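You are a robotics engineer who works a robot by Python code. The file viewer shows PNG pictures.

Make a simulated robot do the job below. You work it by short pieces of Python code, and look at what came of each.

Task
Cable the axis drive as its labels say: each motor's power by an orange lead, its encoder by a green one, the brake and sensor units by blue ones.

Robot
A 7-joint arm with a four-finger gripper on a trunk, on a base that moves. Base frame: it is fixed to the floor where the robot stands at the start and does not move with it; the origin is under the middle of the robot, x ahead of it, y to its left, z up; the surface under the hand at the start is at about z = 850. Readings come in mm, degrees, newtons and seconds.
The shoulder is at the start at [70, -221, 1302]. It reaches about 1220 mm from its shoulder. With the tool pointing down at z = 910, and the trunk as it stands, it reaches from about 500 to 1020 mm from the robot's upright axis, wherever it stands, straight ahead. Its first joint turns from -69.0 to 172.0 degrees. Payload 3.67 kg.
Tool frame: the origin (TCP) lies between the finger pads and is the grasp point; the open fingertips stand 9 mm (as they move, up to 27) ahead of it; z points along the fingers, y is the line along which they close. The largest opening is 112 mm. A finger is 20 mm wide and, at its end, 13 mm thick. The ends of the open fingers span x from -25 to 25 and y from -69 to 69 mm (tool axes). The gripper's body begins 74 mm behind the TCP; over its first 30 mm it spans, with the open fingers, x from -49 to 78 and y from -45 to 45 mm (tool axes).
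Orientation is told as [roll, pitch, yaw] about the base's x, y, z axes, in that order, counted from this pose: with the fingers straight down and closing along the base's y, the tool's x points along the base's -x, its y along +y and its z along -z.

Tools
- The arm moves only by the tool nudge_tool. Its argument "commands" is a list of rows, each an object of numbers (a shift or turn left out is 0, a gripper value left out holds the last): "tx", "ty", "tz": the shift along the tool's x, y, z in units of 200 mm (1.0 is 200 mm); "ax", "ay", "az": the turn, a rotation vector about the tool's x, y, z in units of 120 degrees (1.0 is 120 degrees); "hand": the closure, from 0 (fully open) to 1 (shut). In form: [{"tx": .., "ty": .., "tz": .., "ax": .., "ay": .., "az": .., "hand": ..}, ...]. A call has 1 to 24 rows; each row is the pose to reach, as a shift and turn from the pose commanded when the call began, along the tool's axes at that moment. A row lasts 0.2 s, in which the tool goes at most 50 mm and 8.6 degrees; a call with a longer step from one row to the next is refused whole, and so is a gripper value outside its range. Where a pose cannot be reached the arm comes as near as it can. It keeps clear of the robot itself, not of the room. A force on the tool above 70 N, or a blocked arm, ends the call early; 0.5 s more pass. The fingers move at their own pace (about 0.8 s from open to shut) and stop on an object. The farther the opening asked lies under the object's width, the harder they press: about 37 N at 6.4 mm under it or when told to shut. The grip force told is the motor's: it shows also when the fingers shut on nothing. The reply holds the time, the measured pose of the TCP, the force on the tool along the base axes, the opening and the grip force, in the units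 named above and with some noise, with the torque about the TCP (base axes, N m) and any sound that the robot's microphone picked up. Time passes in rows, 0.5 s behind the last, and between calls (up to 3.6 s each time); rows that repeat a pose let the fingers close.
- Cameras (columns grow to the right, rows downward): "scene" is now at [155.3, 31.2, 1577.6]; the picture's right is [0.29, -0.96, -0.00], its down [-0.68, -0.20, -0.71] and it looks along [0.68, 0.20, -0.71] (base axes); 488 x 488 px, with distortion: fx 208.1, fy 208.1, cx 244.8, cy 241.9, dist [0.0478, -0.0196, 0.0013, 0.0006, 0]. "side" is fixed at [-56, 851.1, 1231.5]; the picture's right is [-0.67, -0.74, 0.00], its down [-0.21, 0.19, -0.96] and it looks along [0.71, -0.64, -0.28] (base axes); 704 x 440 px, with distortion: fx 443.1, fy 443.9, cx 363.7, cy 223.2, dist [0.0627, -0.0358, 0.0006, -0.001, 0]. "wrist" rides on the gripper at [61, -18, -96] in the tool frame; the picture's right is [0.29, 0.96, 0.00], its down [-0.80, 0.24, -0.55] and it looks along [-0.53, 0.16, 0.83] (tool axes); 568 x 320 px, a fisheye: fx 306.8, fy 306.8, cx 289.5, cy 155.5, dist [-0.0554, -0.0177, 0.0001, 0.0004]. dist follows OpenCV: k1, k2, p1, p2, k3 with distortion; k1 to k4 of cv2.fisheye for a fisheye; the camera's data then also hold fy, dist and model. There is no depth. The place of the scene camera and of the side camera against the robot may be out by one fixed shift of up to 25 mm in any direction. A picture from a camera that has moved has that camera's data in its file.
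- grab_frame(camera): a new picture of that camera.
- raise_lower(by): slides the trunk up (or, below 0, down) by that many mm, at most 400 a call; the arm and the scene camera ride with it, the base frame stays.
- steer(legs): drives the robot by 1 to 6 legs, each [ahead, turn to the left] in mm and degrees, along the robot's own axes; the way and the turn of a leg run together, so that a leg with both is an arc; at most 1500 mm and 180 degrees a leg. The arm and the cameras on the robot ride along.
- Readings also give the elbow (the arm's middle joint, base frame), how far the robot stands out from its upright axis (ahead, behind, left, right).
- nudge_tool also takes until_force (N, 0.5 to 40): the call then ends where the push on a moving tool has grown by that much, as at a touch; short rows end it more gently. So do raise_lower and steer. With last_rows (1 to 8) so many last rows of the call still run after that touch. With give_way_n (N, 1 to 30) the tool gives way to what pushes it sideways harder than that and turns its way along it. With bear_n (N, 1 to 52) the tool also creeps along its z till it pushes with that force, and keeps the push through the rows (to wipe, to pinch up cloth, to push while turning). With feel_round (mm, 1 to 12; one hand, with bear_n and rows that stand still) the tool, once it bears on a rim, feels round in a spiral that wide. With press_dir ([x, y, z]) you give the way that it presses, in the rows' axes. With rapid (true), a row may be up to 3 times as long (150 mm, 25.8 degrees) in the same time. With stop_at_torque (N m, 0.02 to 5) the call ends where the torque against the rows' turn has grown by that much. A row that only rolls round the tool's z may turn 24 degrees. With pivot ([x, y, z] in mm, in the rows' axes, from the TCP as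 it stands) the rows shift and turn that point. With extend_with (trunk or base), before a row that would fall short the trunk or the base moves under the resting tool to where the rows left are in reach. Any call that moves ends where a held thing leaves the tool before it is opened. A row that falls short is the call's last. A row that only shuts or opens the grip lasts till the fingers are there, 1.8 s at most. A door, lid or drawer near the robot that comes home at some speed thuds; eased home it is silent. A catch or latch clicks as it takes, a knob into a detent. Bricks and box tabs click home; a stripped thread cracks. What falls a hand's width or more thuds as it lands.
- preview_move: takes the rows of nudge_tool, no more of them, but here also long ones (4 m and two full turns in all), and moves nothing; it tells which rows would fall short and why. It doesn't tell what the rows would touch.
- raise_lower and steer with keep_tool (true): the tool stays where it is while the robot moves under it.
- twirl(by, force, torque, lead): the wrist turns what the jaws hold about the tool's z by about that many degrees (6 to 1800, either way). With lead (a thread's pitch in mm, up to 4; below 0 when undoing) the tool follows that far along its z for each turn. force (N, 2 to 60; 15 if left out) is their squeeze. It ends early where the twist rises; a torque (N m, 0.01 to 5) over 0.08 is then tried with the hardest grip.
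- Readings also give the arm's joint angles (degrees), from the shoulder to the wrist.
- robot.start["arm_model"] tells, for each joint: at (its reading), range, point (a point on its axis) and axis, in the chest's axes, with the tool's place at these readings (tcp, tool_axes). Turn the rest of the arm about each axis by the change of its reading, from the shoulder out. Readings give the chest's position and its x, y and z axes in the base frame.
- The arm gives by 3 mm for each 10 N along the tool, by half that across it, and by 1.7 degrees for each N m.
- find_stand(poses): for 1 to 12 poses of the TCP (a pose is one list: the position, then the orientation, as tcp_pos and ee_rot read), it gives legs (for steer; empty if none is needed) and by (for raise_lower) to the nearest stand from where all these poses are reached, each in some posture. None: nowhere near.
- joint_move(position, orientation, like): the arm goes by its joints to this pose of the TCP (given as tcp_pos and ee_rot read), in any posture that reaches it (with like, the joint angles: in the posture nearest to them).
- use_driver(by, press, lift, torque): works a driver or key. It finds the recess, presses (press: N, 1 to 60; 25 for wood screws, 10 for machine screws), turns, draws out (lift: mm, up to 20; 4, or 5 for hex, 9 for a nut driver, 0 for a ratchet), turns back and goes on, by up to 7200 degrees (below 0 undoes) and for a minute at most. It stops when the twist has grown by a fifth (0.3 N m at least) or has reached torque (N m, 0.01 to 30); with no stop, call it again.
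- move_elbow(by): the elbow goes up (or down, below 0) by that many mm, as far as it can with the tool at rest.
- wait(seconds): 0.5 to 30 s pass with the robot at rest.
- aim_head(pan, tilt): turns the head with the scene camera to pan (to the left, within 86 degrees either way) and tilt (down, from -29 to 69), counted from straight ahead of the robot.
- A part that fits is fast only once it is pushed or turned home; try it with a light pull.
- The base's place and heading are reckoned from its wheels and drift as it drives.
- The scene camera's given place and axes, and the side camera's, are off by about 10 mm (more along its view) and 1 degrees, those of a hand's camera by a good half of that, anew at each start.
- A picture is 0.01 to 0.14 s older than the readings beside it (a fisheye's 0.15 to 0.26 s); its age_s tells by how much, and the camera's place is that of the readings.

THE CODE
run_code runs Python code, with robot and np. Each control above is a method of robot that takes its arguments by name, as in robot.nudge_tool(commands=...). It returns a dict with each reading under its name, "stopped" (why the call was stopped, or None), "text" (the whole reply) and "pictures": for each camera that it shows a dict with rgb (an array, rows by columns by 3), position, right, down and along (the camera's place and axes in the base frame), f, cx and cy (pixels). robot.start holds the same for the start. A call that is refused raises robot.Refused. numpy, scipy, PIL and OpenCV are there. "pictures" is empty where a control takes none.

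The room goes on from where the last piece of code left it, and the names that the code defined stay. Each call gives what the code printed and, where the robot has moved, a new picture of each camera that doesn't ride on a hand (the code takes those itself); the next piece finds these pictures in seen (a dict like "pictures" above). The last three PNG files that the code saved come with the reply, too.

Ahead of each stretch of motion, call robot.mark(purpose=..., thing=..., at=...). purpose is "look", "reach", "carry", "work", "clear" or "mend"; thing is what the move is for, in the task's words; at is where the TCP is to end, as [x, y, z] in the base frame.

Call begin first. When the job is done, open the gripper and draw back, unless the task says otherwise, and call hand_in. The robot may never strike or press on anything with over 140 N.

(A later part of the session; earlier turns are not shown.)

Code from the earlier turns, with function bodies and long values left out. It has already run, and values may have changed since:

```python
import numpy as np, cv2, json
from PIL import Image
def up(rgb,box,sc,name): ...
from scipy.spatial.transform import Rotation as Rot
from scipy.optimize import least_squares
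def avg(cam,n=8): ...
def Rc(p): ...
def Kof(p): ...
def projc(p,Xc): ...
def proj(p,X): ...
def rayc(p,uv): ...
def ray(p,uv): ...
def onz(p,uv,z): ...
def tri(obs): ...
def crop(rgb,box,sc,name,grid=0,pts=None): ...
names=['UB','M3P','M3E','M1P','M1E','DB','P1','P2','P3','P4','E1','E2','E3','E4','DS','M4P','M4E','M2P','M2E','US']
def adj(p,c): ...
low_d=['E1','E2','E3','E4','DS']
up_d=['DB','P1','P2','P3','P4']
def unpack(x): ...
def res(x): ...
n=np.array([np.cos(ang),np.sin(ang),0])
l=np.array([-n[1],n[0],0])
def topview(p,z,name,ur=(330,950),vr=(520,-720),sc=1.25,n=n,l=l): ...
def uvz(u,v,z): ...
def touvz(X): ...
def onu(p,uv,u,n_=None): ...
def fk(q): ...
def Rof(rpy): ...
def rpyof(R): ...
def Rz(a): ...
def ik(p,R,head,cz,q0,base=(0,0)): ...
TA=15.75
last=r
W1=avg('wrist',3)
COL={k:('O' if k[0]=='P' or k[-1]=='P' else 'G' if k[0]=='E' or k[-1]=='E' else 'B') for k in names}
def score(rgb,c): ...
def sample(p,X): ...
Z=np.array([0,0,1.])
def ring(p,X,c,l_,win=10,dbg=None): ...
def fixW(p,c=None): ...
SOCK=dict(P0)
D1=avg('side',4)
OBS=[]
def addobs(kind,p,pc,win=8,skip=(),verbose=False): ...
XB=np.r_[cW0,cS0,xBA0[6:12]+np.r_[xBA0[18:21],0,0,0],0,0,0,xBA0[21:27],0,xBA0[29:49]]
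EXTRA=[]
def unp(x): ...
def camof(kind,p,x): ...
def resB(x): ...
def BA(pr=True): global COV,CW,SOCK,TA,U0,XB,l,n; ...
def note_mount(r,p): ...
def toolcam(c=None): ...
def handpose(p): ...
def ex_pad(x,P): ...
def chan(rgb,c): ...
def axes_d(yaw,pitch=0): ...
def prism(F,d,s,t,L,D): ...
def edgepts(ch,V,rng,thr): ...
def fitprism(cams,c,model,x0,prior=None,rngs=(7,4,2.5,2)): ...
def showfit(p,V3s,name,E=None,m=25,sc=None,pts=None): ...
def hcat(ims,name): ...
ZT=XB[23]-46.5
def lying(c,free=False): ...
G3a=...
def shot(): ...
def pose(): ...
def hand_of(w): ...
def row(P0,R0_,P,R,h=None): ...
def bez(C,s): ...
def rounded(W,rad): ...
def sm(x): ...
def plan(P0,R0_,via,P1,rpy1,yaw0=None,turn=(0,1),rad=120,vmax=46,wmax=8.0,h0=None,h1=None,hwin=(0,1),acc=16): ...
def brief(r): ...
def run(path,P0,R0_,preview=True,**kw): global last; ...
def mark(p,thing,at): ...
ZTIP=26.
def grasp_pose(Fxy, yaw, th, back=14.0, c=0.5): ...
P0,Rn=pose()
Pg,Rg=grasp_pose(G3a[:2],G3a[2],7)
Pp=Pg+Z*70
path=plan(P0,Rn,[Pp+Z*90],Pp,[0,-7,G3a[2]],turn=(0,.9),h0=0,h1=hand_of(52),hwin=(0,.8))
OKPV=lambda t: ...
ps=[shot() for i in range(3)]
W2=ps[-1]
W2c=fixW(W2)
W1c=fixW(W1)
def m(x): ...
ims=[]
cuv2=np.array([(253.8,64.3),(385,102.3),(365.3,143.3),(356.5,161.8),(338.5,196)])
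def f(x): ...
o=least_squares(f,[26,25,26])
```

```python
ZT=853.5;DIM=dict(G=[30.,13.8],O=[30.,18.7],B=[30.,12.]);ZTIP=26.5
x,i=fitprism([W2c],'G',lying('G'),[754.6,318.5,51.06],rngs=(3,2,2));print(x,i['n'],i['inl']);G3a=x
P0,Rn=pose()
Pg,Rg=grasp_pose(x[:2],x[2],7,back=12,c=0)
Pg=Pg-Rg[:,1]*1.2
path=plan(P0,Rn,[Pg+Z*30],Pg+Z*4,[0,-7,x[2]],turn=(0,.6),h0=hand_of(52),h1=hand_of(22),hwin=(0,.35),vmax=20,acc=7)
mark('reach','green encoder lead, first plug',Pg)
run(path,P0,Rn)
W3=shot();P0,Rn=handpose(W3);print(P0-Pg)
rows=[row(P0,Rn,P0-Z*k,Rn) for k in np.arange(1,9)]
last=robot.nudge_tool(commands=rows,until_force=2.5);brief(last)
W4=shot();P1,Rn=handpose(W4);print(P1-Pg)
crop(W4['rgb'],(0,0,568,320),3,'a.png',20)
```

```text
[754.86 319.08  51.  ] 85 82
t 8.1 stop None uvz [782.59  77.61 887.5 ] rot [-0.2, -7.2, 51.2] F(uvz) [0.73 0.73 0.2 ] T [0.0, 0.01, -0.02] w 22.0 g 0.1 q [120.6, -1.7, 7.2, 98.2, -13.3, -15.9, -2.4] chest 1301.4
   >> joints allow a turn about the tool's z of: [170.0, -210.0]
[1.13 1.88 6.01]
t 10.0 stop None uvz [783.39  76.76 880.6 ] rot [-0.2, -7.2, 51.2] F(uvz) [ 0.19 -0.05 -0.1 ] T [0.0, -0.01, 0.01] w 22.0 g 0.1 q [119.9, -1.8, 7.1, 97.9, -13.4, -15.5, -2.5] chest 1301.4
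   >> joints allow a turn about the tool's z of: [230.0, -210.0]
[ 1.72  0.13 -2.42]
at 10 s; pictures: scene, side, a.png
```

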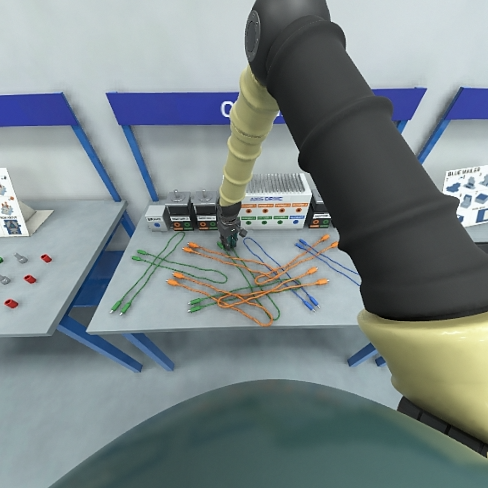

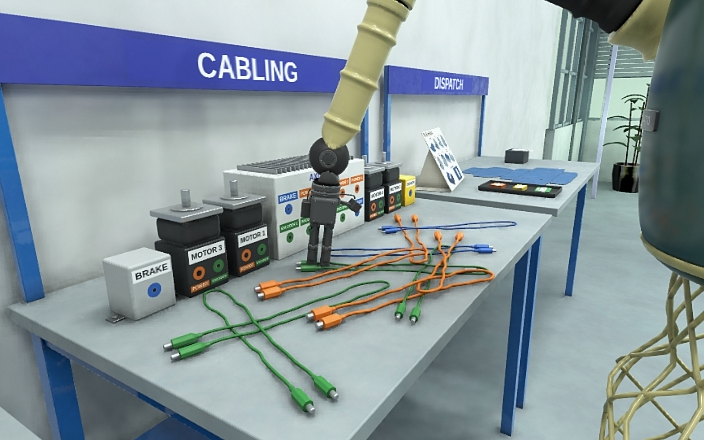

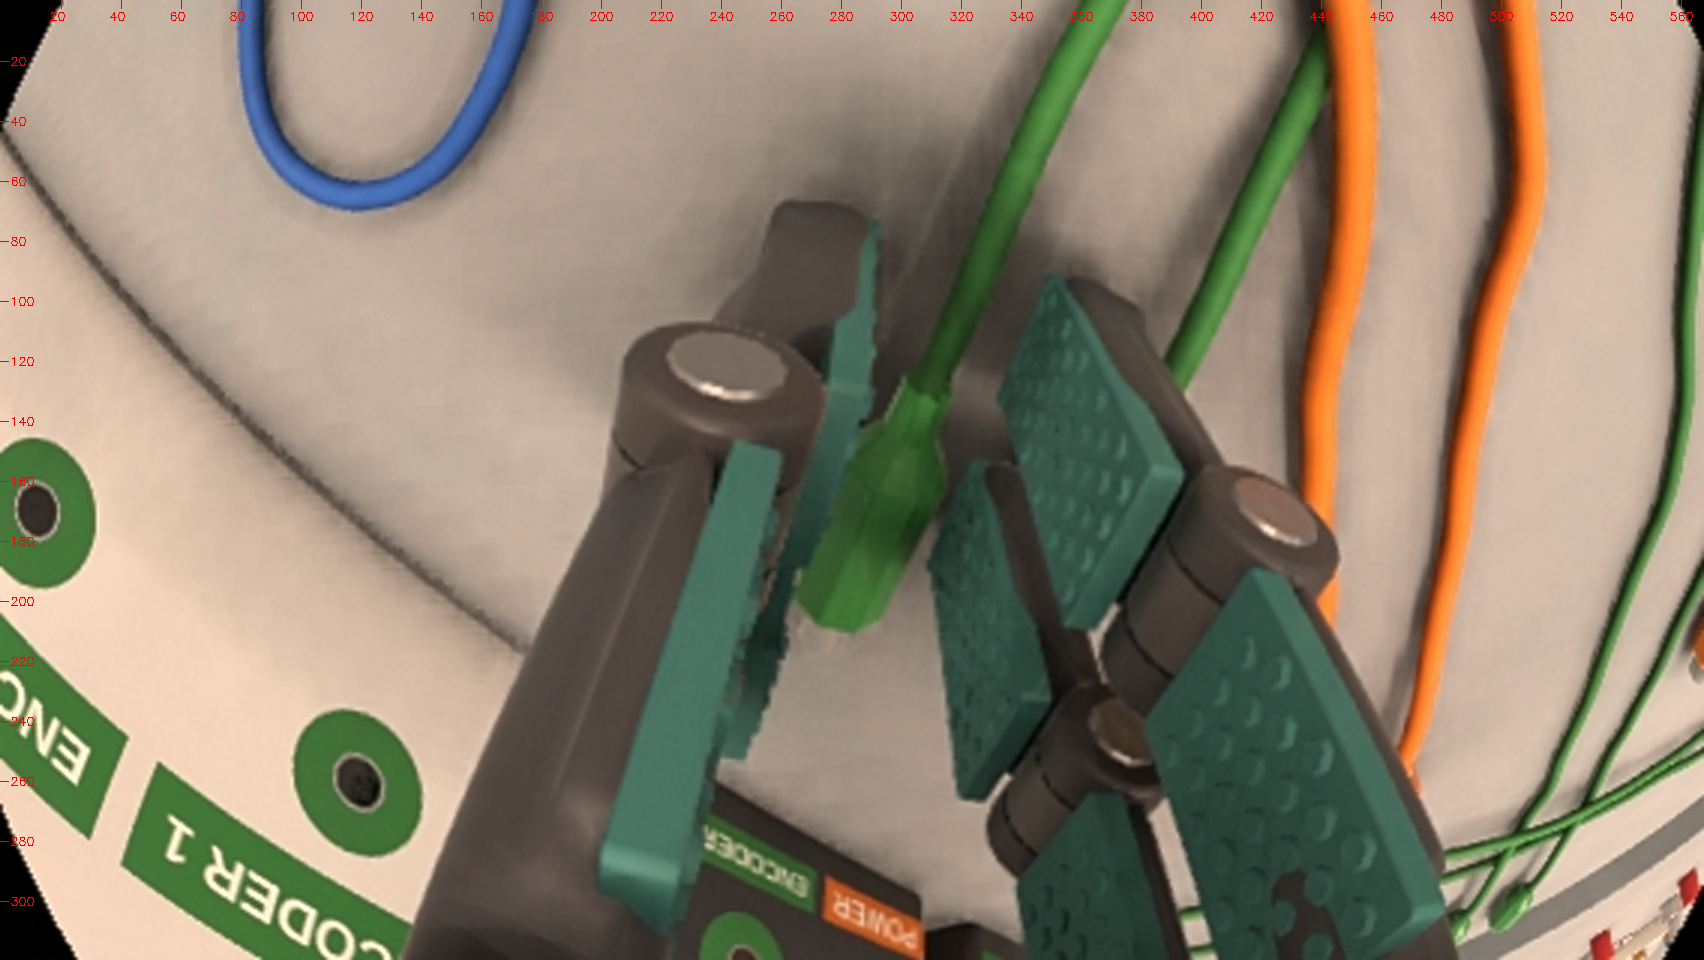

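```python
WK={}  # per-picture pose errors of hand pictures
def resB(x,full=False):
    n_,l_,P=unp(x);r=[];groups={}
    for kind,p,k,uv,sg in OBS: groups.setdefault((kind,tuple(p['position'])),[p,[]])[1].append((k,uv,sg))
    for (kind,key),(p,L) in groups.items():
        c=camof(kind,p,x);X=np.array([P[k] for k,_,_ in L]);sg=np.repeat([s for _,_,s in L],2)
        e=(proj(c,X)-np.array([u for _,u,_ in L])).ravel()/sg
        if kind!='D':
            if (kind,key) not in WK or WK[(kind,key)].shape[0]!=len(e):
                Jm=np.stack([((proj(adj(c,np.eye(6)[i]*s),X)-proj(c,X)).ravel()/sg) for i,s in enumerate([.8,.8,.8,.1,.1,.1])],1)
                w,V=np.linalg.eigh(np.eye(len(e))+Jm@Jm.T);WK[(kind,key)]=V@np.diag(w**-.5)@V.T
            e=WK[(kind,key)]@e
        r+=list(e)
    r+=list(x[0:3]/8)+list(x[3:6]/.5)+list(x[6:9]/15)+list(x[9:12]/.8)+list(x[12:15]/15)+list(x[15:18]/.8)+[x[18]/4,x[19]/4,x[20]/.7,x[27]/1]
    v=dict(zip(names,x[28:48]))
    for a,b in zip(up_d,low_d): r.append((v[a]-v[b])/.1)
    d=np.diff([v[k] for k in up_d]);r+=list((d-d.mean())/.1)
    d=np.array([v[m+'P']-v[m+'E'] for m in('M1','M2','M3','M4')]);r+=list((d-d.mean())/.1)
    for f in EXTRA: r+=list(f(x,P))
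    return np.array(r)
addobs('W',W3,fixW(W3),verbose=True);addobs('W',W4,fixW(W4),verbose=True);BA()
def refine(p):
    # correct a hand picture's pose by the sockets in it
    c=fixW(p);L=[(k,uv,sg) for kind,q,k,uv,sg in OBS if kind=='W' and np.allclose(q['position'],p['position'])]
    if not L: return c,np.zeros(6)
    X=np.array([SOCK[k] for k,_,_ in L]);U=np.array([u for _,u,_ in L]);sg=np.array([s for _,_,s in L])[:,None]
    o=least_squares(lambda y:np.r_[((proj(adj(c,y),X)-U)/sg).ravel(),y[:3]/.8,y[3:]/.1],np.zeros(6));return adj(c,o.x),o.x
cs=[]
for p in (W1,W2,W3,W4):
    c,y=refine(p);cs.append(c);print(y)
x,i=fitprism(cs,'G',m,[*G3a[:3],30,13.8,ZT+7],rngs=(5,3,2,2));print(x,i['n'],i['inl'],'table',x[5]-x[4]/2)
hcat([showfit(c,[m(x)],None,e,m=15) for c,e in zip(cs[1:],i['E'][1:])],'a.png')
cuv3=np.array([(292.5,73),(352,90.5),(331.5,132.5),(323.5,152.5),(309,188)])
def f(x):
    c=np.array([[25.1,-x[0],x[1]]]+[[a,x[2],x[1]] for a in (25.1,4.6,-4.6,-25.1)]);return (proj(toolcam(),c)-cuv3).ravel()
o=least_squares(f,[11,25,11]);print(o.x,o.fun)
P1,Rn=handpose(W4);print('rear corner z',(P1+Rn@[25,0,o.x[1]])[2],'plug in tool',Rn.T@(np.array([x[0],x[1],x[5]])-P1))
```

```text
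E1 [-0.39  0.87] 12.8 72 | E2 [-0.14  0.66] 12.8 63 | 
E1 [-1.25 -0.58] 12.8 72 | E2 [-0.98 -0.75] 12.8 53 | 
rms 0.29 CW [-5.48 -6.76 12.64  0.07  0.18  0.06] +- [0.53 0.47 0.81 0.14 0.15 0.2 ] 
drift [0.2  0.68 0.07] geo [ 15.68 883.24 893.73 896.44 966.53 893.19   0.04] +- [0.24 1.02 1.12 1.08 1.   1.24 0.32] 
v [ 415.21  323.35  277.31  203.4   157.36   63.52  -10.28  -84.09 -157.91 -231.72   63.51  -10.28  -84.1  -157.91 -231.72 -325.73 -371.77 -445.62 -491.65
 -583.43] 3.4782089415962867
[ 0.01  0.13  0.43  0.06 -0.01 -0.02]
[ 0.29 -0.46 -0.07 -0.05 -0.02 -0.  ]
[-0.16 -0.28 -0.61 -0.02  0.02 -0.01]
[-0.13  0.47  0.42  0.01 -0.01  0.02]
[757.12 321.06  50.91  31.07  14.14 856.04] 249 210 table 848.9708379646888
[11.56 26.49 11.58] [ 0.23 -0.82 -1.43 -0.71  0.65  1.57  0.93 -0.33 -0.21  0.12]
rear corner z 850.9979803452533 plug in tool [-38.41   1.81  29.47]
at 10 s; pictures: a.png
```

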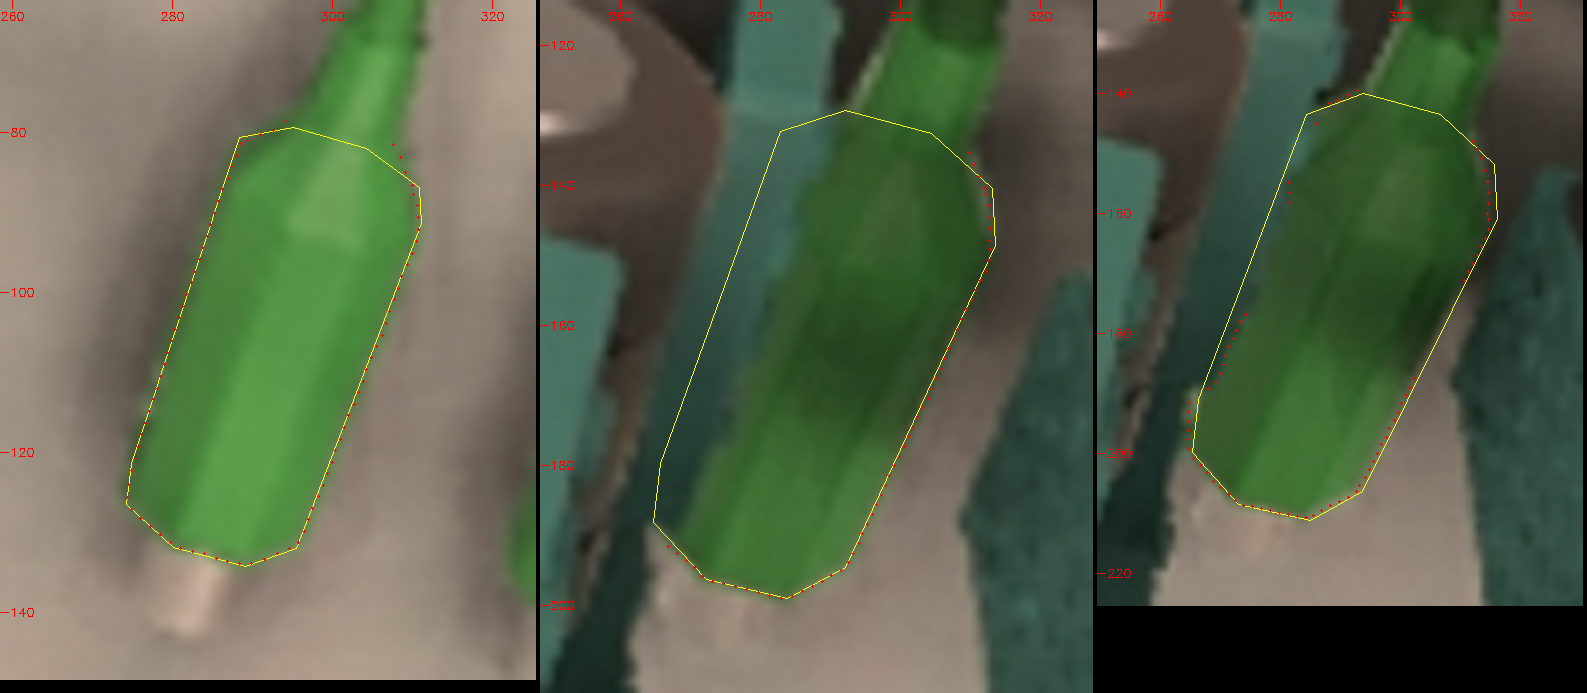

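```python
P0,Rn=handpose(W4)
mark('reach','green encoder lead, first plug',P0-Z*2.5)
rows=[row(P0,Rn,P0-Z*k,Rn) for k in np.arange(1,8)*.8]
last=robot.nudge_tool(commands=rows,until_force=2.0);brief(last)
W5=shot();P1,Rn=handpose(W5);print(P1-P0,(P1+Rn@[25,0,26.5])[2])
if last['stopped']:
    last=robot.nudge_tool(commands=[dict(hand=1.0)]);brief(last)
W6=shot();print(handpose(W6)[0]-P0)
crop(W6['rgb'],(150,40,450,300),4,'a.png',20)
crop(robot.grab_frame(camera='side')['pictures']['side']['rgb'],(285,230,355,285),12,'b.png',10)
```

```text
t 11.1 stop stopped in row 3: the force on the tool changed by as much as was asked; the commanded pose now lies on the row's line, as far along as the tool got uvz [783.41  78.95 880.5 ] rot [-0.1, -7.1, 51.1] F(uvz) [-0.03  0.63  1.1 ] T [0.02, 0.06, -0.02] w 22.0 g 0.3 q [119.8, -1.7, 7.1, 97.8, -13.4, -15.6, -2.5] chest 1301.4
   >> joints allow a turn about the tool's z of: [230.0, -210.0]
   >> stopped in row 3: the force on the tool changed by as much as was asked; the commanded pose now lies on the row's line, as far along as the tool got
[ 0.23 -0.09 -0.11] 850.8830013543428
t 11.6 stop None uvz [782.88  79.62 878.9 ] rot [-0.1, -7.1, 51.1] F(uvz) [ 0.44  0.08 -0.6 ] T [0.04, -0.01, 0.03] w 14.7 g 36.6 q [119.8, -1.8, 7.1, 97.8, -13.3, -15.6, -2.5] chest 1301.4
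   >> mean force: [0.06, 0.15, 0.55]
   >> joints allow a turn about the tool's z of: [230.0, -210.0]
[-0.52  2.42 -0.21]
at 12 s; pictures: scene, side, a.png, b.png
```

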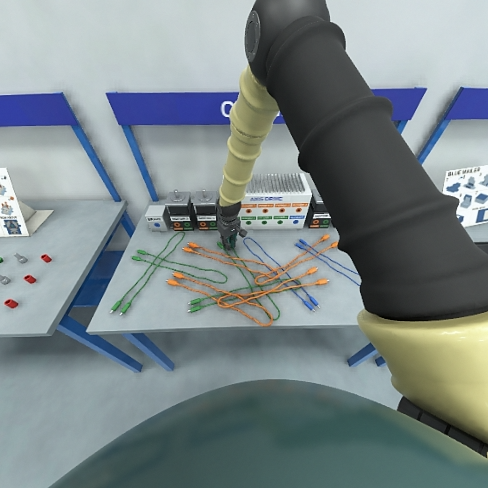

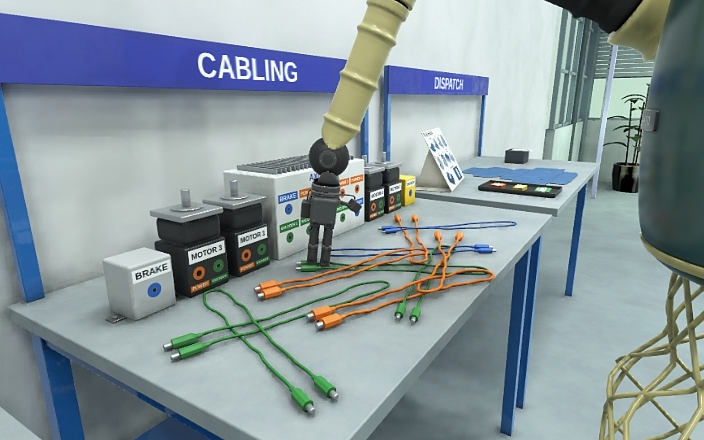

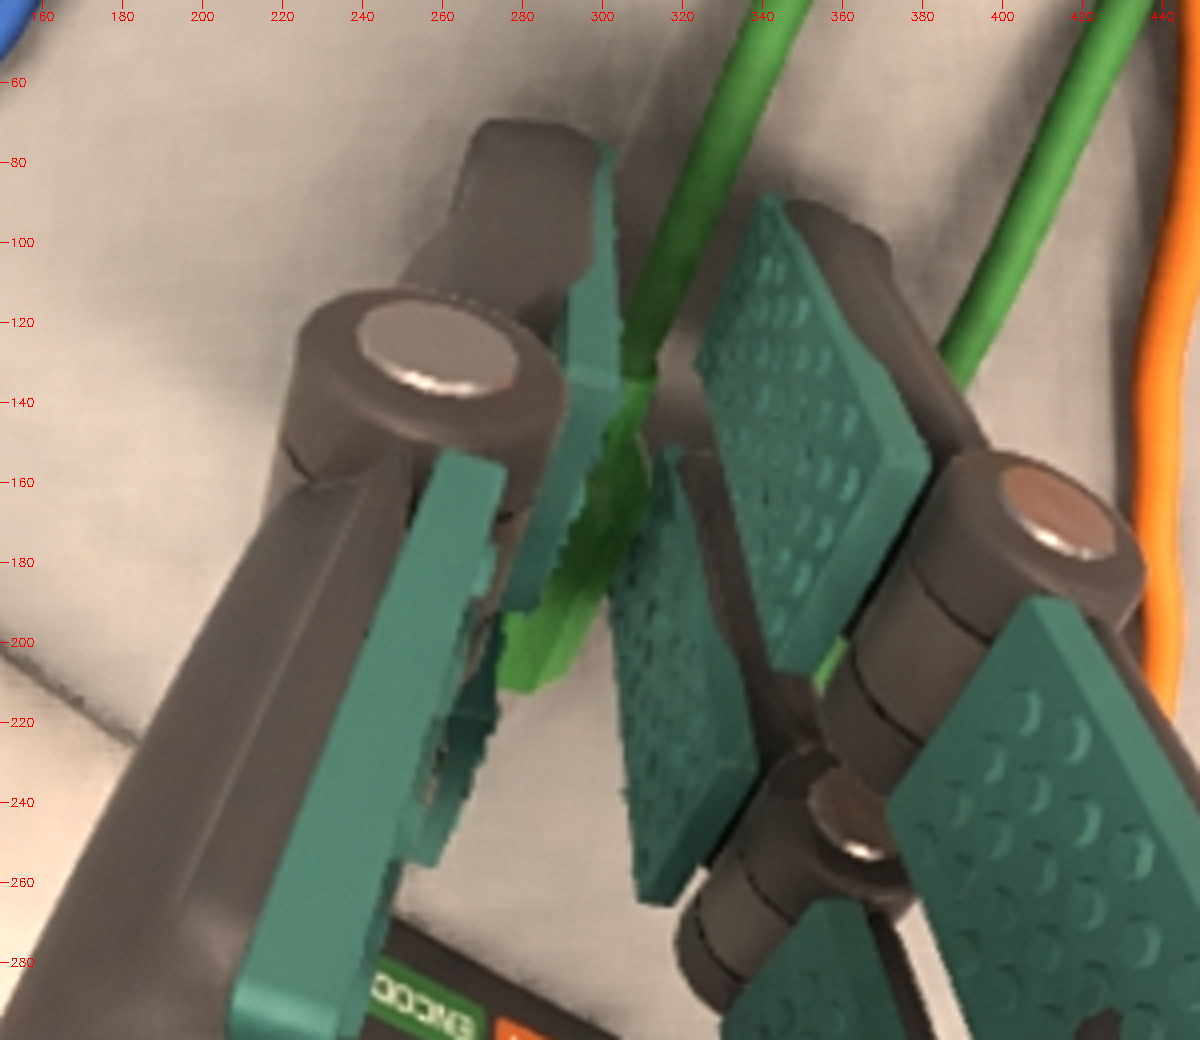

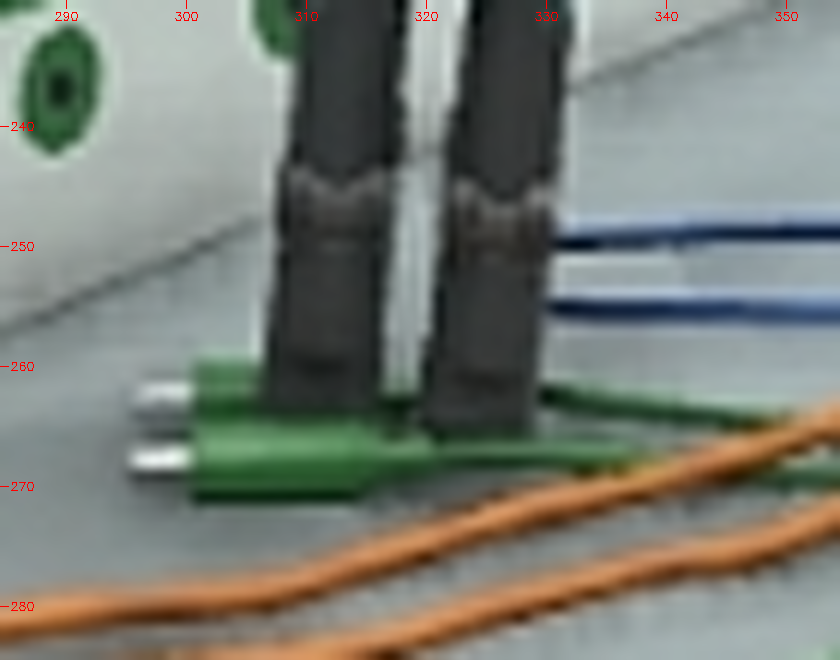

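```python
ZT=850.3;DIM['G']=[30.5,14.0]
def heldmodel(c):
    def m(x):   # front centre in tool axes, pitch of the plug against the tool (deg), yaw
        th=np.radians(x[3]);ya=np.radians(x[4]);d=np.array([-np.cos(th)*np.cos(ya),np.sin(ya),np.sin(th)*np.cos(ya)]);s=np.cross(d,[0,0,1.]);s/=np.linalg.norm(s)
        return prism(np.array(x[:3]),d,s,np.cross(d,s),DIM[c][0]-5,DIM[c][1])
    return m
def fitheld(p,c,x0,sg=(3,.25,.7,1.5,.7),rngs=(6,4,2.5,2),name=None):
    tc=toolcam();tc['rgb']=p['rgb'];ch=chan(p['rgb'],c);m=heldmodel(c);x0=np.array(x0,float);x=x0.copy();rgb=p['rgb'].astype(float)
    for rng in rngs:
        V=proj(tc,m(x));cen=V.mean(0);E=[]
        for i,j,q in edgepts(ch,V,rng,dict(G=18,O=45,B=22)[c]):
            if i>=8 and j>=8: continue
            e=V[j]-V[i];nr=np.array([e[1],-e[0]])/np.linalg.norm(e);o=np.round(q+3*nr).astype(int);px=rgb[o[1],o[0]]
            if px[1]-px[0]>12 and px[2]>px[0]: continue
            if nr[0]<-.6: continue
            E.append((i,j,q))
        I=np.array([a[0] for a in E]);J=np.array([a[1] for a in E]);Q=np.array([a[2] for a in E])
        def f(y):
            V=proj(tc,m(y));t=V[J]-V[I];t/=np.linalg.norm(t,axis=1)[:,None]
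            e=(Q-V[I])[:,0]*t[:,1]-(Q-V[I])[:,1]*t[:,0];k=.5 if rng<5 else 2.
            return np.r_[np.sign(e)*np.sqrt(np.log1p((e/k)**2)),(y-x0)/np.array(sg)]
        o=least_squares(f,x);x=o.x
    im=showfit(tc,[m(x)],name,E,m=30)
    return x,len(E),int((abs(o.fun[:len(E)])<1).sum()),im
def held0(c,th,back,cl=0.):
    t=np.radians(th);x=-25-back
    for i in range(3):
        z=ZTIP-(DIM[c][1]/2-cl-(25-x)*np.sin(t))/np.cos(t);x=(-25*np.cos(t)-ZTIP*np.sin(t)-back+z*np.sin(t))/np.cos(t)
    return [x,0,z,th,0]
print(held0('G',7,12))
H,ne,ni,im=fitheld(W6,'G',held0('G',7,12),name='a.png');print(H,ne,ni)
def ins_pose(k,H,gap):
    # hand pose with the plug body's front 'gap' mm before the socket face
    R=Rof([0,-H[3],TA-H[4]]);return SOCK[k]-n*gap-R@np.array(H[:3]),R
def avgpose(p,r):
    P,R=handpose(p);R2=Rof(r['ee_rot'])
    return (P+np.array(r['tcp_pos']))/2,Rot.from_matrix([R,R2]).mean().as_matrix()
P0,Rn=avgpose(W6,last)
Pi,Ri=ins_pose('E4',H,27);print(touvz(Pi))
path=plan(P0,Rn,[P0+Z*52,Pi-n*30+Z*10],Pi,rpyof(Ri),turn=(.12,.85),rad=60,vmax=36,acc=12)
mark('carry','green encoder lead to ENCODER 4',Pi)
run(path,P0,Rn)
W7=shot();crop(W7['rgb'],(0,0,568,320),3,'b.png',20,proj(fixW(W7),np.array(list(SOCK.values()))))
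```

```text
[np.float64(-37.02103245250123), 0, np.float64(27.062655862405926), 7, 0]
[-37.26  -0.06  27.17   7.44  -0.2 ] 25 25
[[ 815.77 -157.99  918.56]]
t 14.8 stop None uvz [ 815.74 -156.98  918.7 ] rot [-0.1, -7.5, 15.6] F(uvz) [-0.09 -0.7  -0.6 ] T [-0.02, -0.01, 0.0] w 14.7 g 36.7 q [125.7, 10.5, -6.7, 103.0, -4.3, -14.5, 7.1] chest 1301.4
   >> joints allow a turn about the tool's z of: [220.0, -230.0]
at 15 s; pictures: scene, side, a.png, b.png
```

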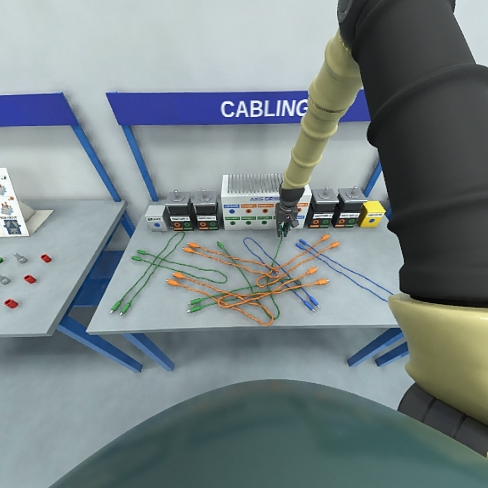

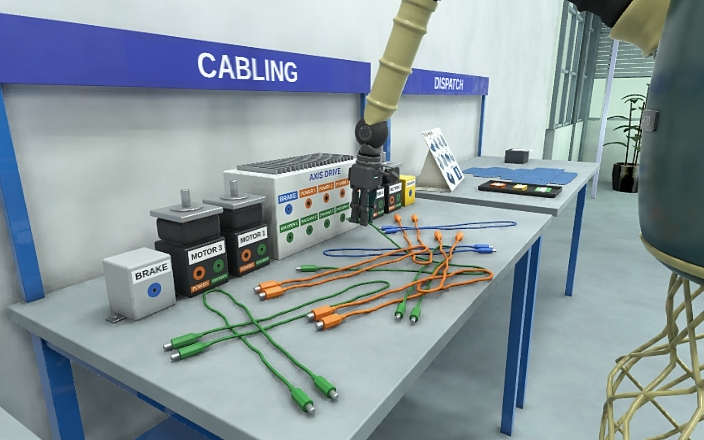

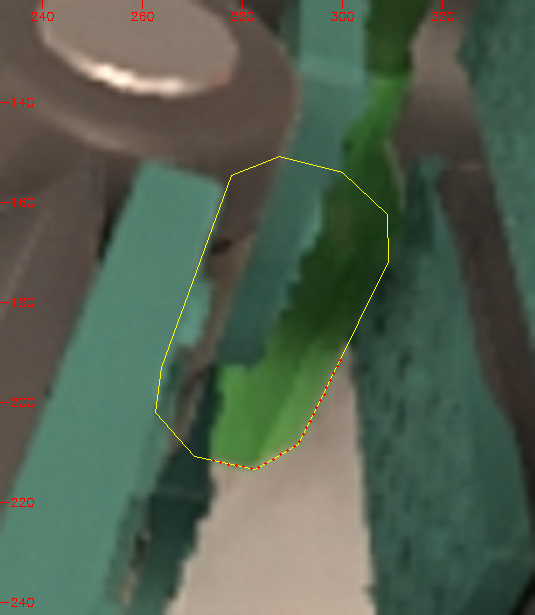

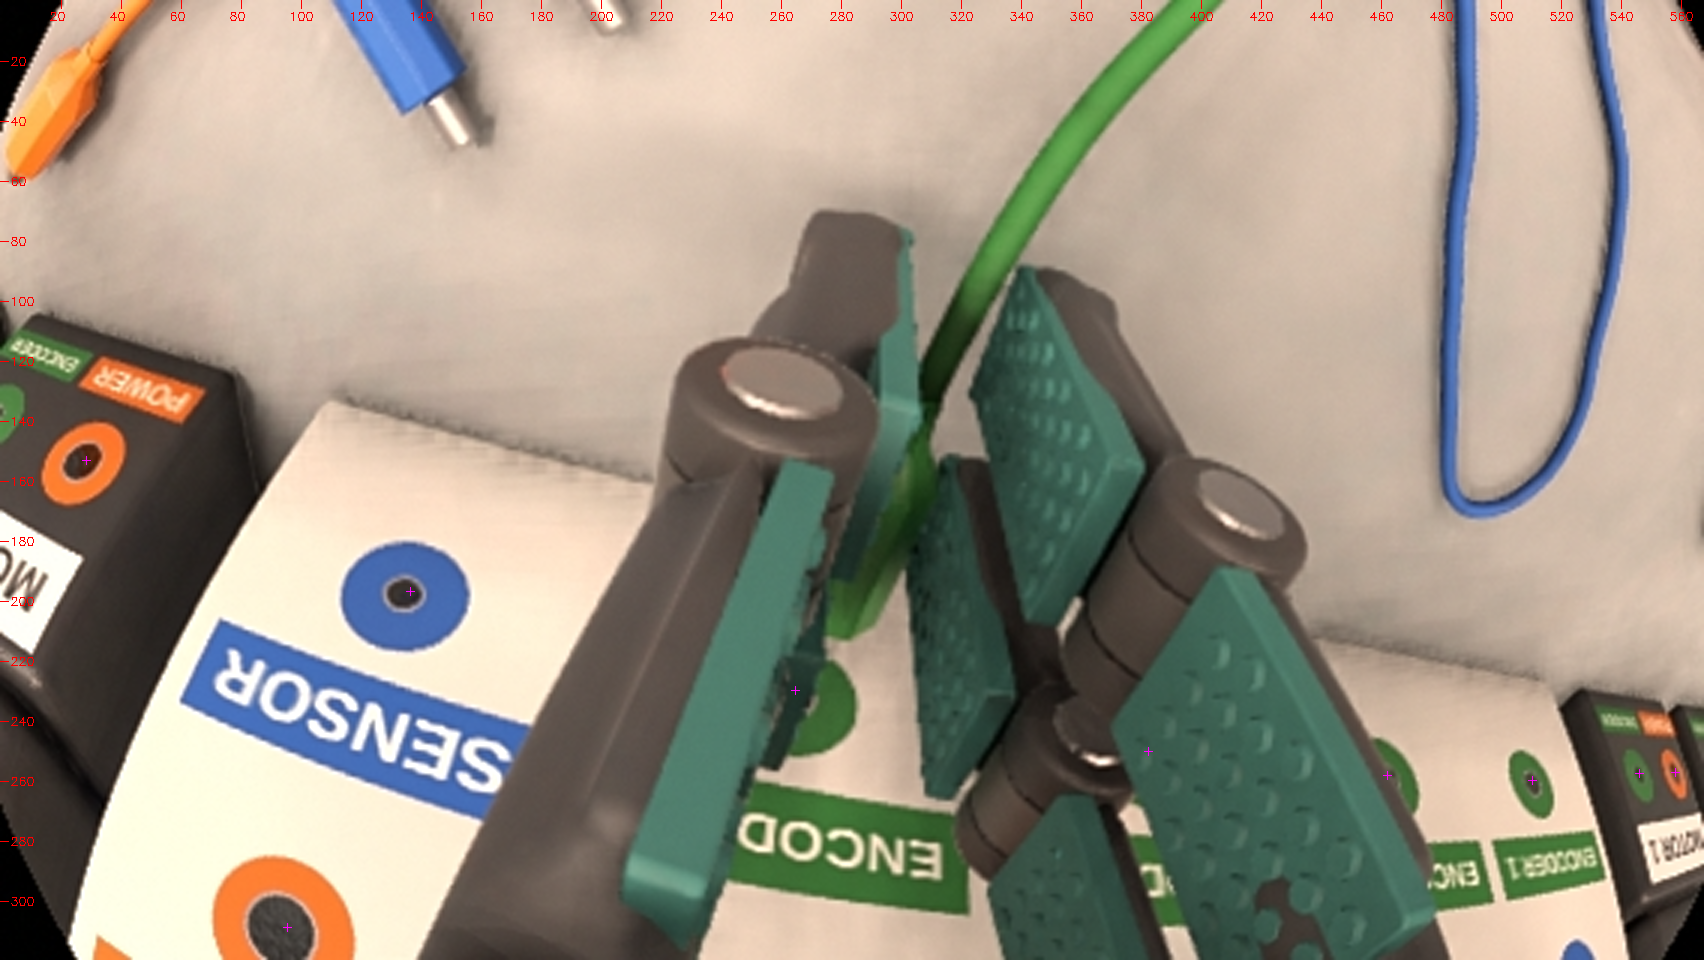

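```python
addobs('W',W7,fixW(W7),verbose=True);BA()
def arc(pc,k,R=12.9):
    # visible part of the aimed ring: offset in the face plane with the radius fixed
    X=SOCK[k];c=COL[k];th=np.linspace(0,2*np.pi,144,endpoint=False);rs=np.arange(8.5,18,.2);pts=[]
    A=np.outer(np.cos(th),rs);B=np.outer(np.sin(th),rs);P=sample(pc,X+A[...,None]*l+B[...,None]*Z);ch=chan(np.nan_to_num(P),c)
    for i in range(len(th)):
        a=ch[i];hi=a[2:7].mean();lo=a[-9:-4].mean();out=P[i,-9:-4].mean(0)
        if np.isnan(P[i]).any() or hi<dict(G=35,O=110,B=35)[c] or hi-lo<dict(G=28,O=70,B=30)[c]: continue
        if out[1]-out[0]>10 and out[2]>out[0]: continue
        j=np.where((a[:-1]>=(hi+lo)/2)&(a[1:]<(hi+lo)/2))[0]
        if len(j)!=1: continue
        j=j[0];r_=rs[j]+.2*(a[j]-(hi+lo)/2)/(a[j]-a[j+1]);pts.append([r_*np.cos(th[i]),r_*np.sin(th[i])])
    if len(pts)<15: return None
    pts=np.array(pts);o=least_squares(lambda x:np.r_[np.hypot(*(pts-x).T)-R,x*.05],[0,0.],loss='cauchy',f_scale=.2)
    return o.x,int((abs(o.fun[:-2])<.35).sum()),len(pts),pts
def cam2hand(c):
    tc=toolcam();R=Rc(c)@Rc(tc).T;return c['position']-R@tc['position'],R
c,y=refine(W7);print('pose corr',y)
a=arc(c,'E4',12.8);print(a[:3])
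H2,ne,ni,im=fitheld(W7,'G',H,name='a.png');print(H,H2,ne,ni)
P0,Rn=cam2hand(c)
F=P0+Rn@H2[:3];print('plug front - socket (u,v,z)',touvz(F-SOCK['E4']),'rot',rpyof(Rn),TA)
g=np.arange(-22,22,.1);A,B=np.meshgrid(-g,-g);im=np.nan_to_num(sample(c,SOCK['E4']+A[...,None]*l+B[...,None]*Z)).astype(np.uint8).copy()
cv2.circle(im,(220,220),128,(255,0,255),1);Image.fromarray(im).save('b.png')
```

```text
M1P [-1.5   1.13] 13.5 70 | M1E [-1.25  1.24] 13.0 70 | E1 [-1.25  1.2 ] 12.7 72 | DS [-1.    1.15] 12.8 72 | M4P [-0.86  0.92] 13.2 72 | 
rms 0.3 CW [-5.4  -6.8  12.48  0.07  0.16  0.05] +- [0.5  0.46 0.82 0.13 0.13 0.16] 
drift [0.24 0.42 0.07] geo [ 15.69 883.16 894.06 896.78 966.82 893.51   0.02] +- [0.19 0.89 1.01 0.99 0.95 1.15 0.29] 
v [ 414.7   322.87  276.86  203.    156.98   63.21  -10.62  -84.45 -158.28 -232.12   63.2   -10.61  -84.45 -158.28 -232.12 -326.14 -372.16 -446.01 -492.03
 -583.84] 2.859317956518411
pose corr [-0.19  0.54 -0.65 -0.    0.02  0.02]
(array([-0.22,  0.24]), 42, 42)
[-37.26  -0.06  27.17   7.44  -0.2 ] [-37.27  -0.08  27.2    7.44  -0.18] 20 20
plug front - socket (u,v,z) [[-26.83   0.92  -0.44]] rot [-0.08 -7.51 15.77] 15.69141719565062
at 15 s; pictures: a.png, b.png
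```

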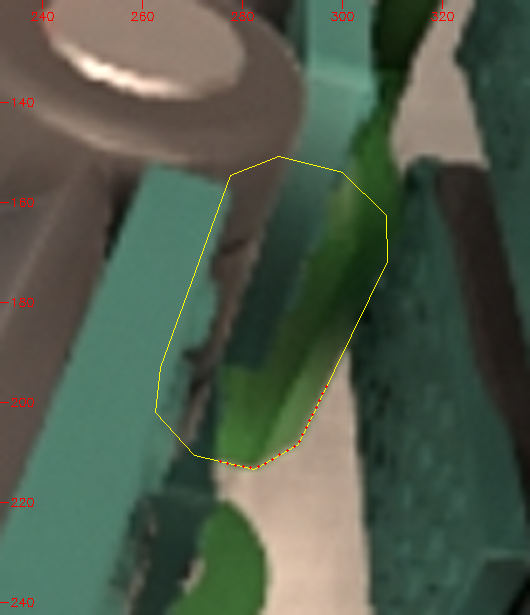

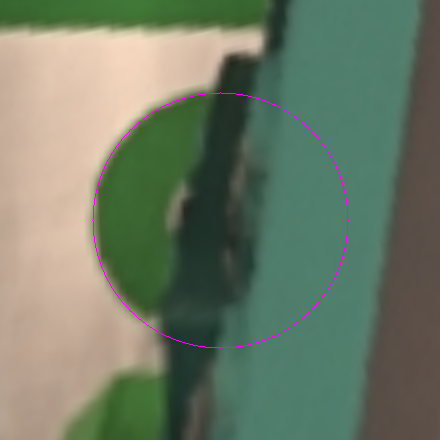

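```python
tgt=SOCK['E4']+a[0][0]*l+a[0][1]*Z
dv=tgt-F;lat=dv-n*(dv@n);gap=dv@n
steps=[3,7,10.5,13]+list(np.arange(14.5,gap+1.6,1.25))
rows=[row(P0,Rn,P0+n*s+lat*min(1,s/7),Rn) for s in steps]
mark('work','green plug into ENCODER 4',P0+dv)
last=robot.nudge_tool(commands=rows,until_force=6);brief(last)
def state(k,H,name='a.png'):
    p=shot();pc=fixW(p);L=[]
    for kk in names:
        d=ring(pc,SOCK[kk],COL[kk],l,win=5)
        if d and d['n']>=50 and 12.2<d['r']<13.8: L.append((kk,d['uv'],.2+.25*p['f']/np.linalg.norm(SOCK[kk]-pc['position'])))
    P,R=avgpose(p,last);tc=toolcam();c=dict(p);c['position']=P+R@tc['position'];c['right'],c['down'],c['along']=(R@Rc(tc)).T
    if L:
        X=np.array([SOCK[a] for a,_,_ in L]);U=np.array([u for _,u,_ in L]);sg=np.array([s for _,_,s in L])[:,None]
        o=least_squares(lambda y:np.r_[((proj(adj(c,y),X)-U)/sg).ravel(),y[:3]/.6,y[3:]/.08],np.zeros(6),loss='soft_l1');c=adj(c,o.x)
    P,R=cam2hand(c);H2,ne,ni,im=fitheld(p,COL[k],H,rngs=(4,2.5,2))
    F=P+R@H2[:3];print('seen',[a for a,_,_ in L],'held',H2,ne,ni,'front-socket',touvz(F-SOCK[k])[0],'rot',rpyof(R))
    if name: hcat([crop(p['rgb'],(0,0,568,320),2,None),im],name)
    return p,c,P,R,H2,F
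p,c,P1,R1,H3,F1=state('E4',H2)
```

```text
t 18.1 stop stopped in row 13: the force on the tool changed by as much as was asked; the commanded pose now lies on the row's line, as far along as the tool got uvz [ 836.15 -158.66  920.1 ] rot [-0.1, -7.5, 15.5] F(uvz) [-0.94 -2.23  0.5 ] T [-0.01, 0.01, -0.1] w 14.7 g 36.5 q [124.8, 10.8, -6.6, 99.9, -4.2, -16.7, 7.0] chest 1301.4
   >> joints allow a turn about the tool's z of: [220.0, -230.0]
   >> stopped in row 13: the force on the tool changed by as much as was asked; the commanded pose now lies on the row's line, as far along as the tool got
seen ['M1E', 'DB', 'P4', 'E1', 'E2', 'DS', 'M4P'] held [-37.24  -0.02  27.09   7.35  -0.12] 13 13 front-socket [-6.55 -0.1   1.08] rot [-0.14 -7.52 15.56]
at 18 s; pictures: scene, side, a.png
```

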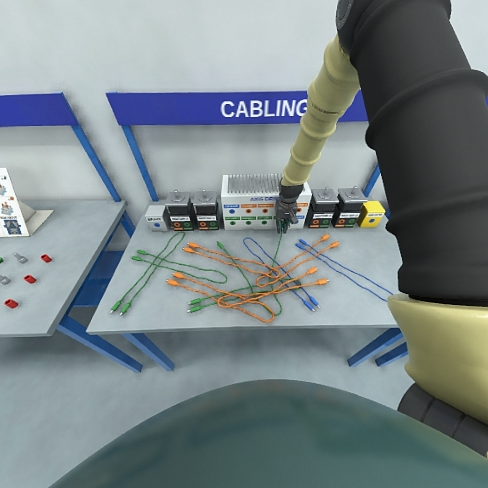

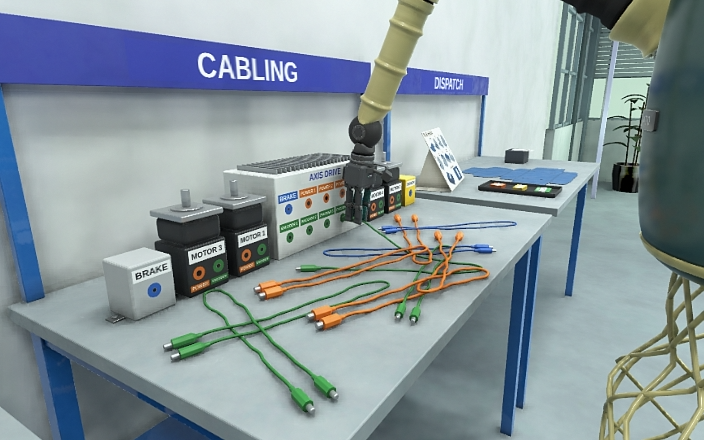

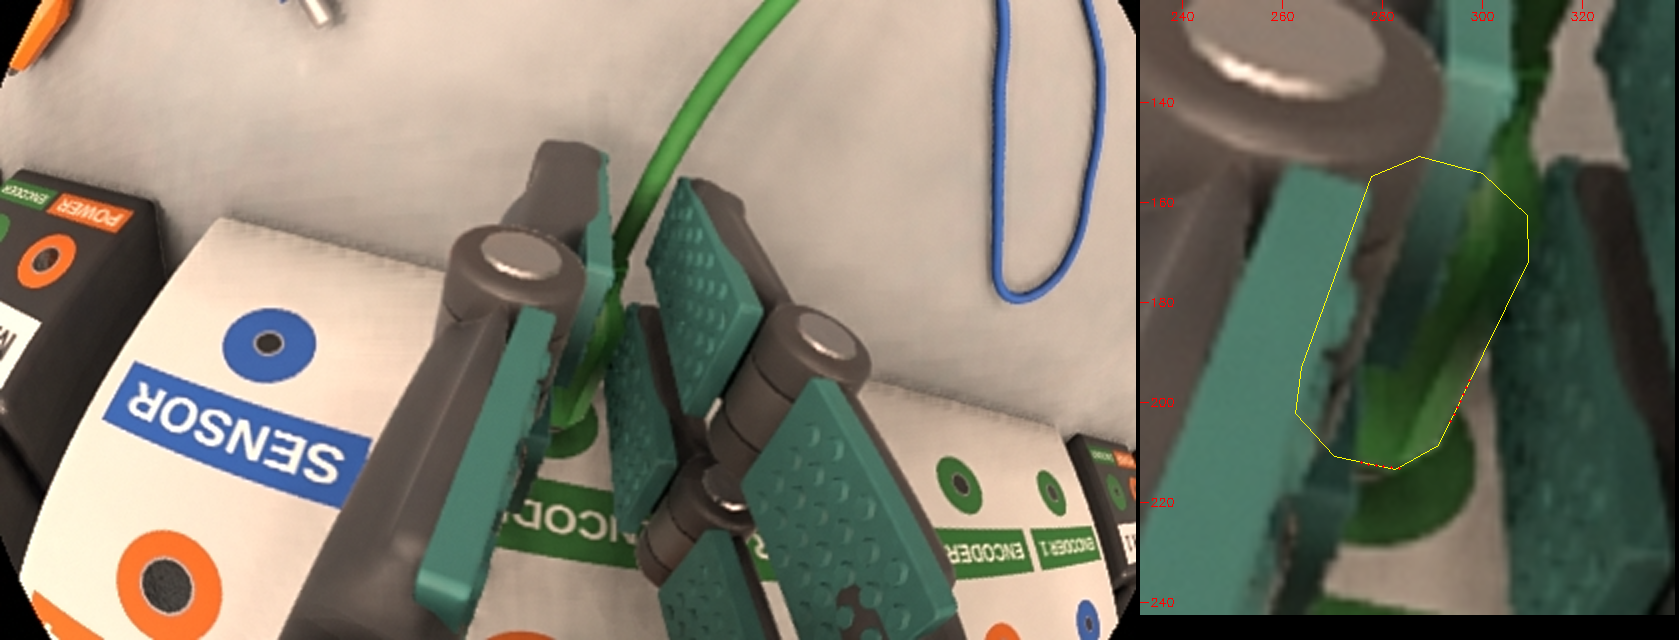

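```python
lat=-l*.35
rows=[row(P1,R1,P1+n*s+lat*min(1,s/2),R1) for s in np.arange(1.25,10.1,1.25)]
last=robot.nudge_tool(commands=rows,until_force=20);brief(last)
p,c,P1,R1,H3,F1=state('E4',H2)
```

```text
t 20.0 stop None uvz [ 841.45 -158.27  919.9 ] rot [0.0, -7.0, 15.7] F(uvz) [-12.9  -2.3   1.6] T [-0.06, 0.18, -0.09] w 14.7 g 36.8 q [124.3, 11.0, -6.5, 98.6, -4.3, -18.1, 6.8] chest 1301.8
   >> joints allow a turn about the tool's z of: [220.0, -230.0]
   >> heard: snap
seen ['M1E', 'DB', 'P4', 'E1', 'E2', 'DS', 'M4P'] held [-37.35  -0.05  27.14   7.62  -0.25] 14 14 front-socket [-1.73 -0.16  1.21] rot [-0.08 -7.   15.75]
at 20 s; pictures: scene, side, a.png
```

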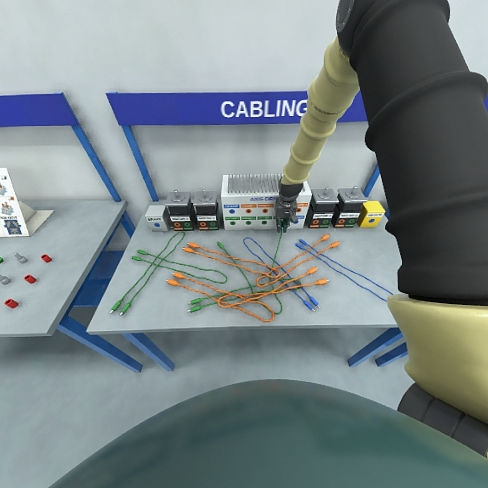

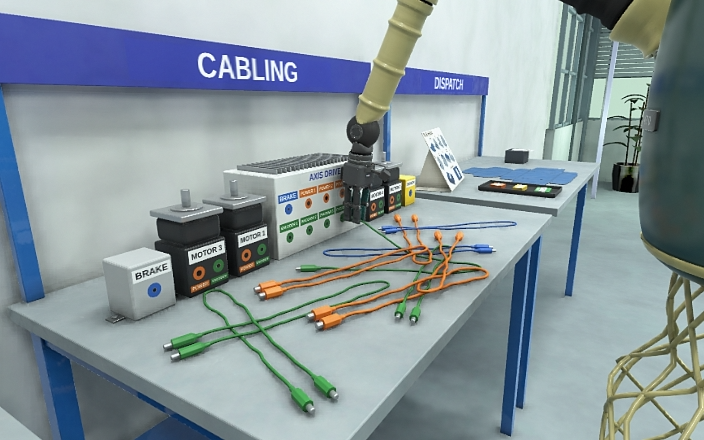

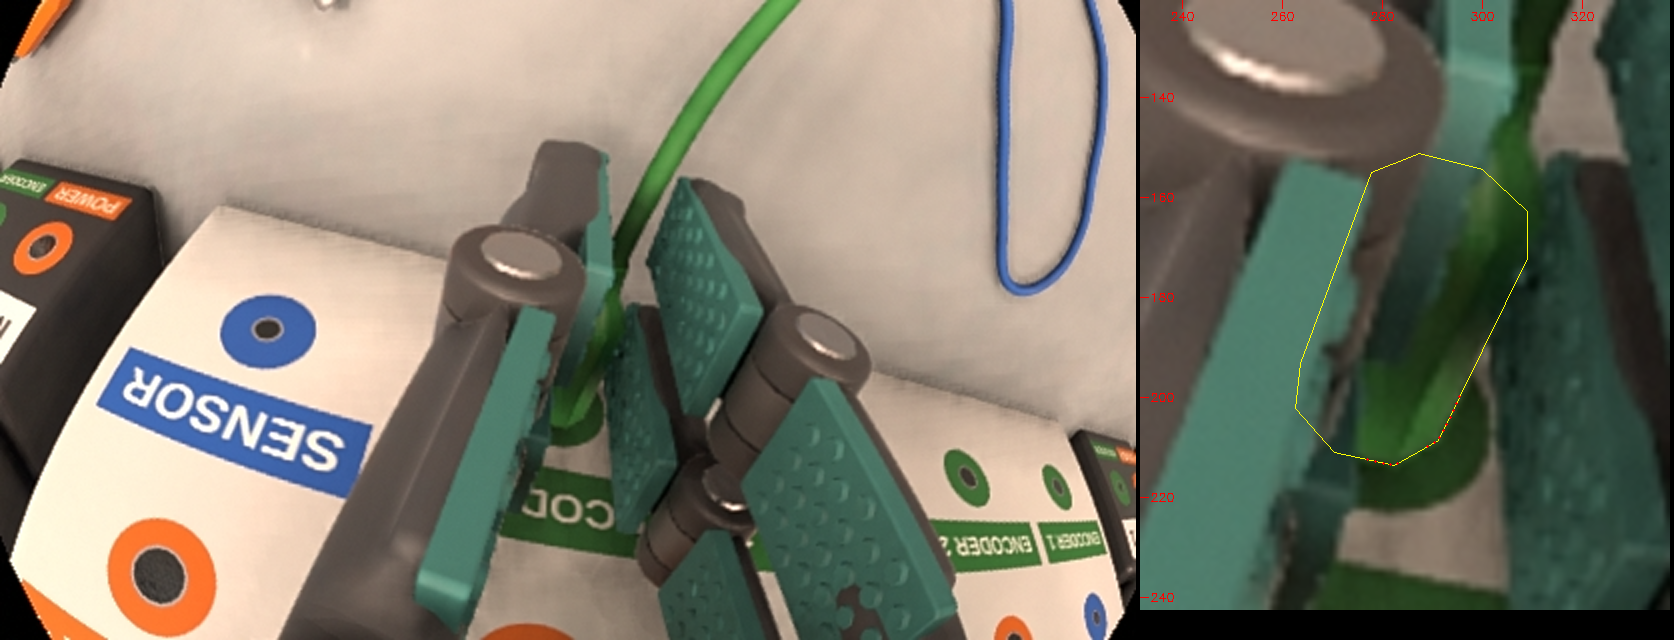

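```python
mark('work','green plug in ENCODER 4, light pull',P1-n*1)
rows=[row(P1,R1,P1-n*s,R1) for s in (3,5,6,6,6)]
last=robot.nudge_tool(commands=rows);brief(last)
p,c,P2,R2,H3,F2=state('E4',H2)
```

```text
t 21.1 stop None uvz [ 841.26 -158.22  919.5 ] rot [-0.1, -7.5, 15.6] F(uvz) [ 2.27 -1.89 -3.3 ] T [-0.09, 0.06, -0.09] w 14.7 g 36.8 q [124.6, 10.9, -6.6, 99.2, -4.2, -17.2, 6.9] chest 1302.3
   >> mean force: [2.87, -1.06, -2.55]
   >> joints allow a turn about the tool's z of: [220.0, -230.0]
seen ['M1E', 'DB', 'P4', 'E1', 'E2', 'DS', 'M4P'] held [-37.33  -0.07  27.18   7.54  -0.25] 11 11 front-socket [-0.96 -0.19  1.12] rot [-0.12 -7.5  15.59]
at 21 s; pictures: scene, side, a.png
```

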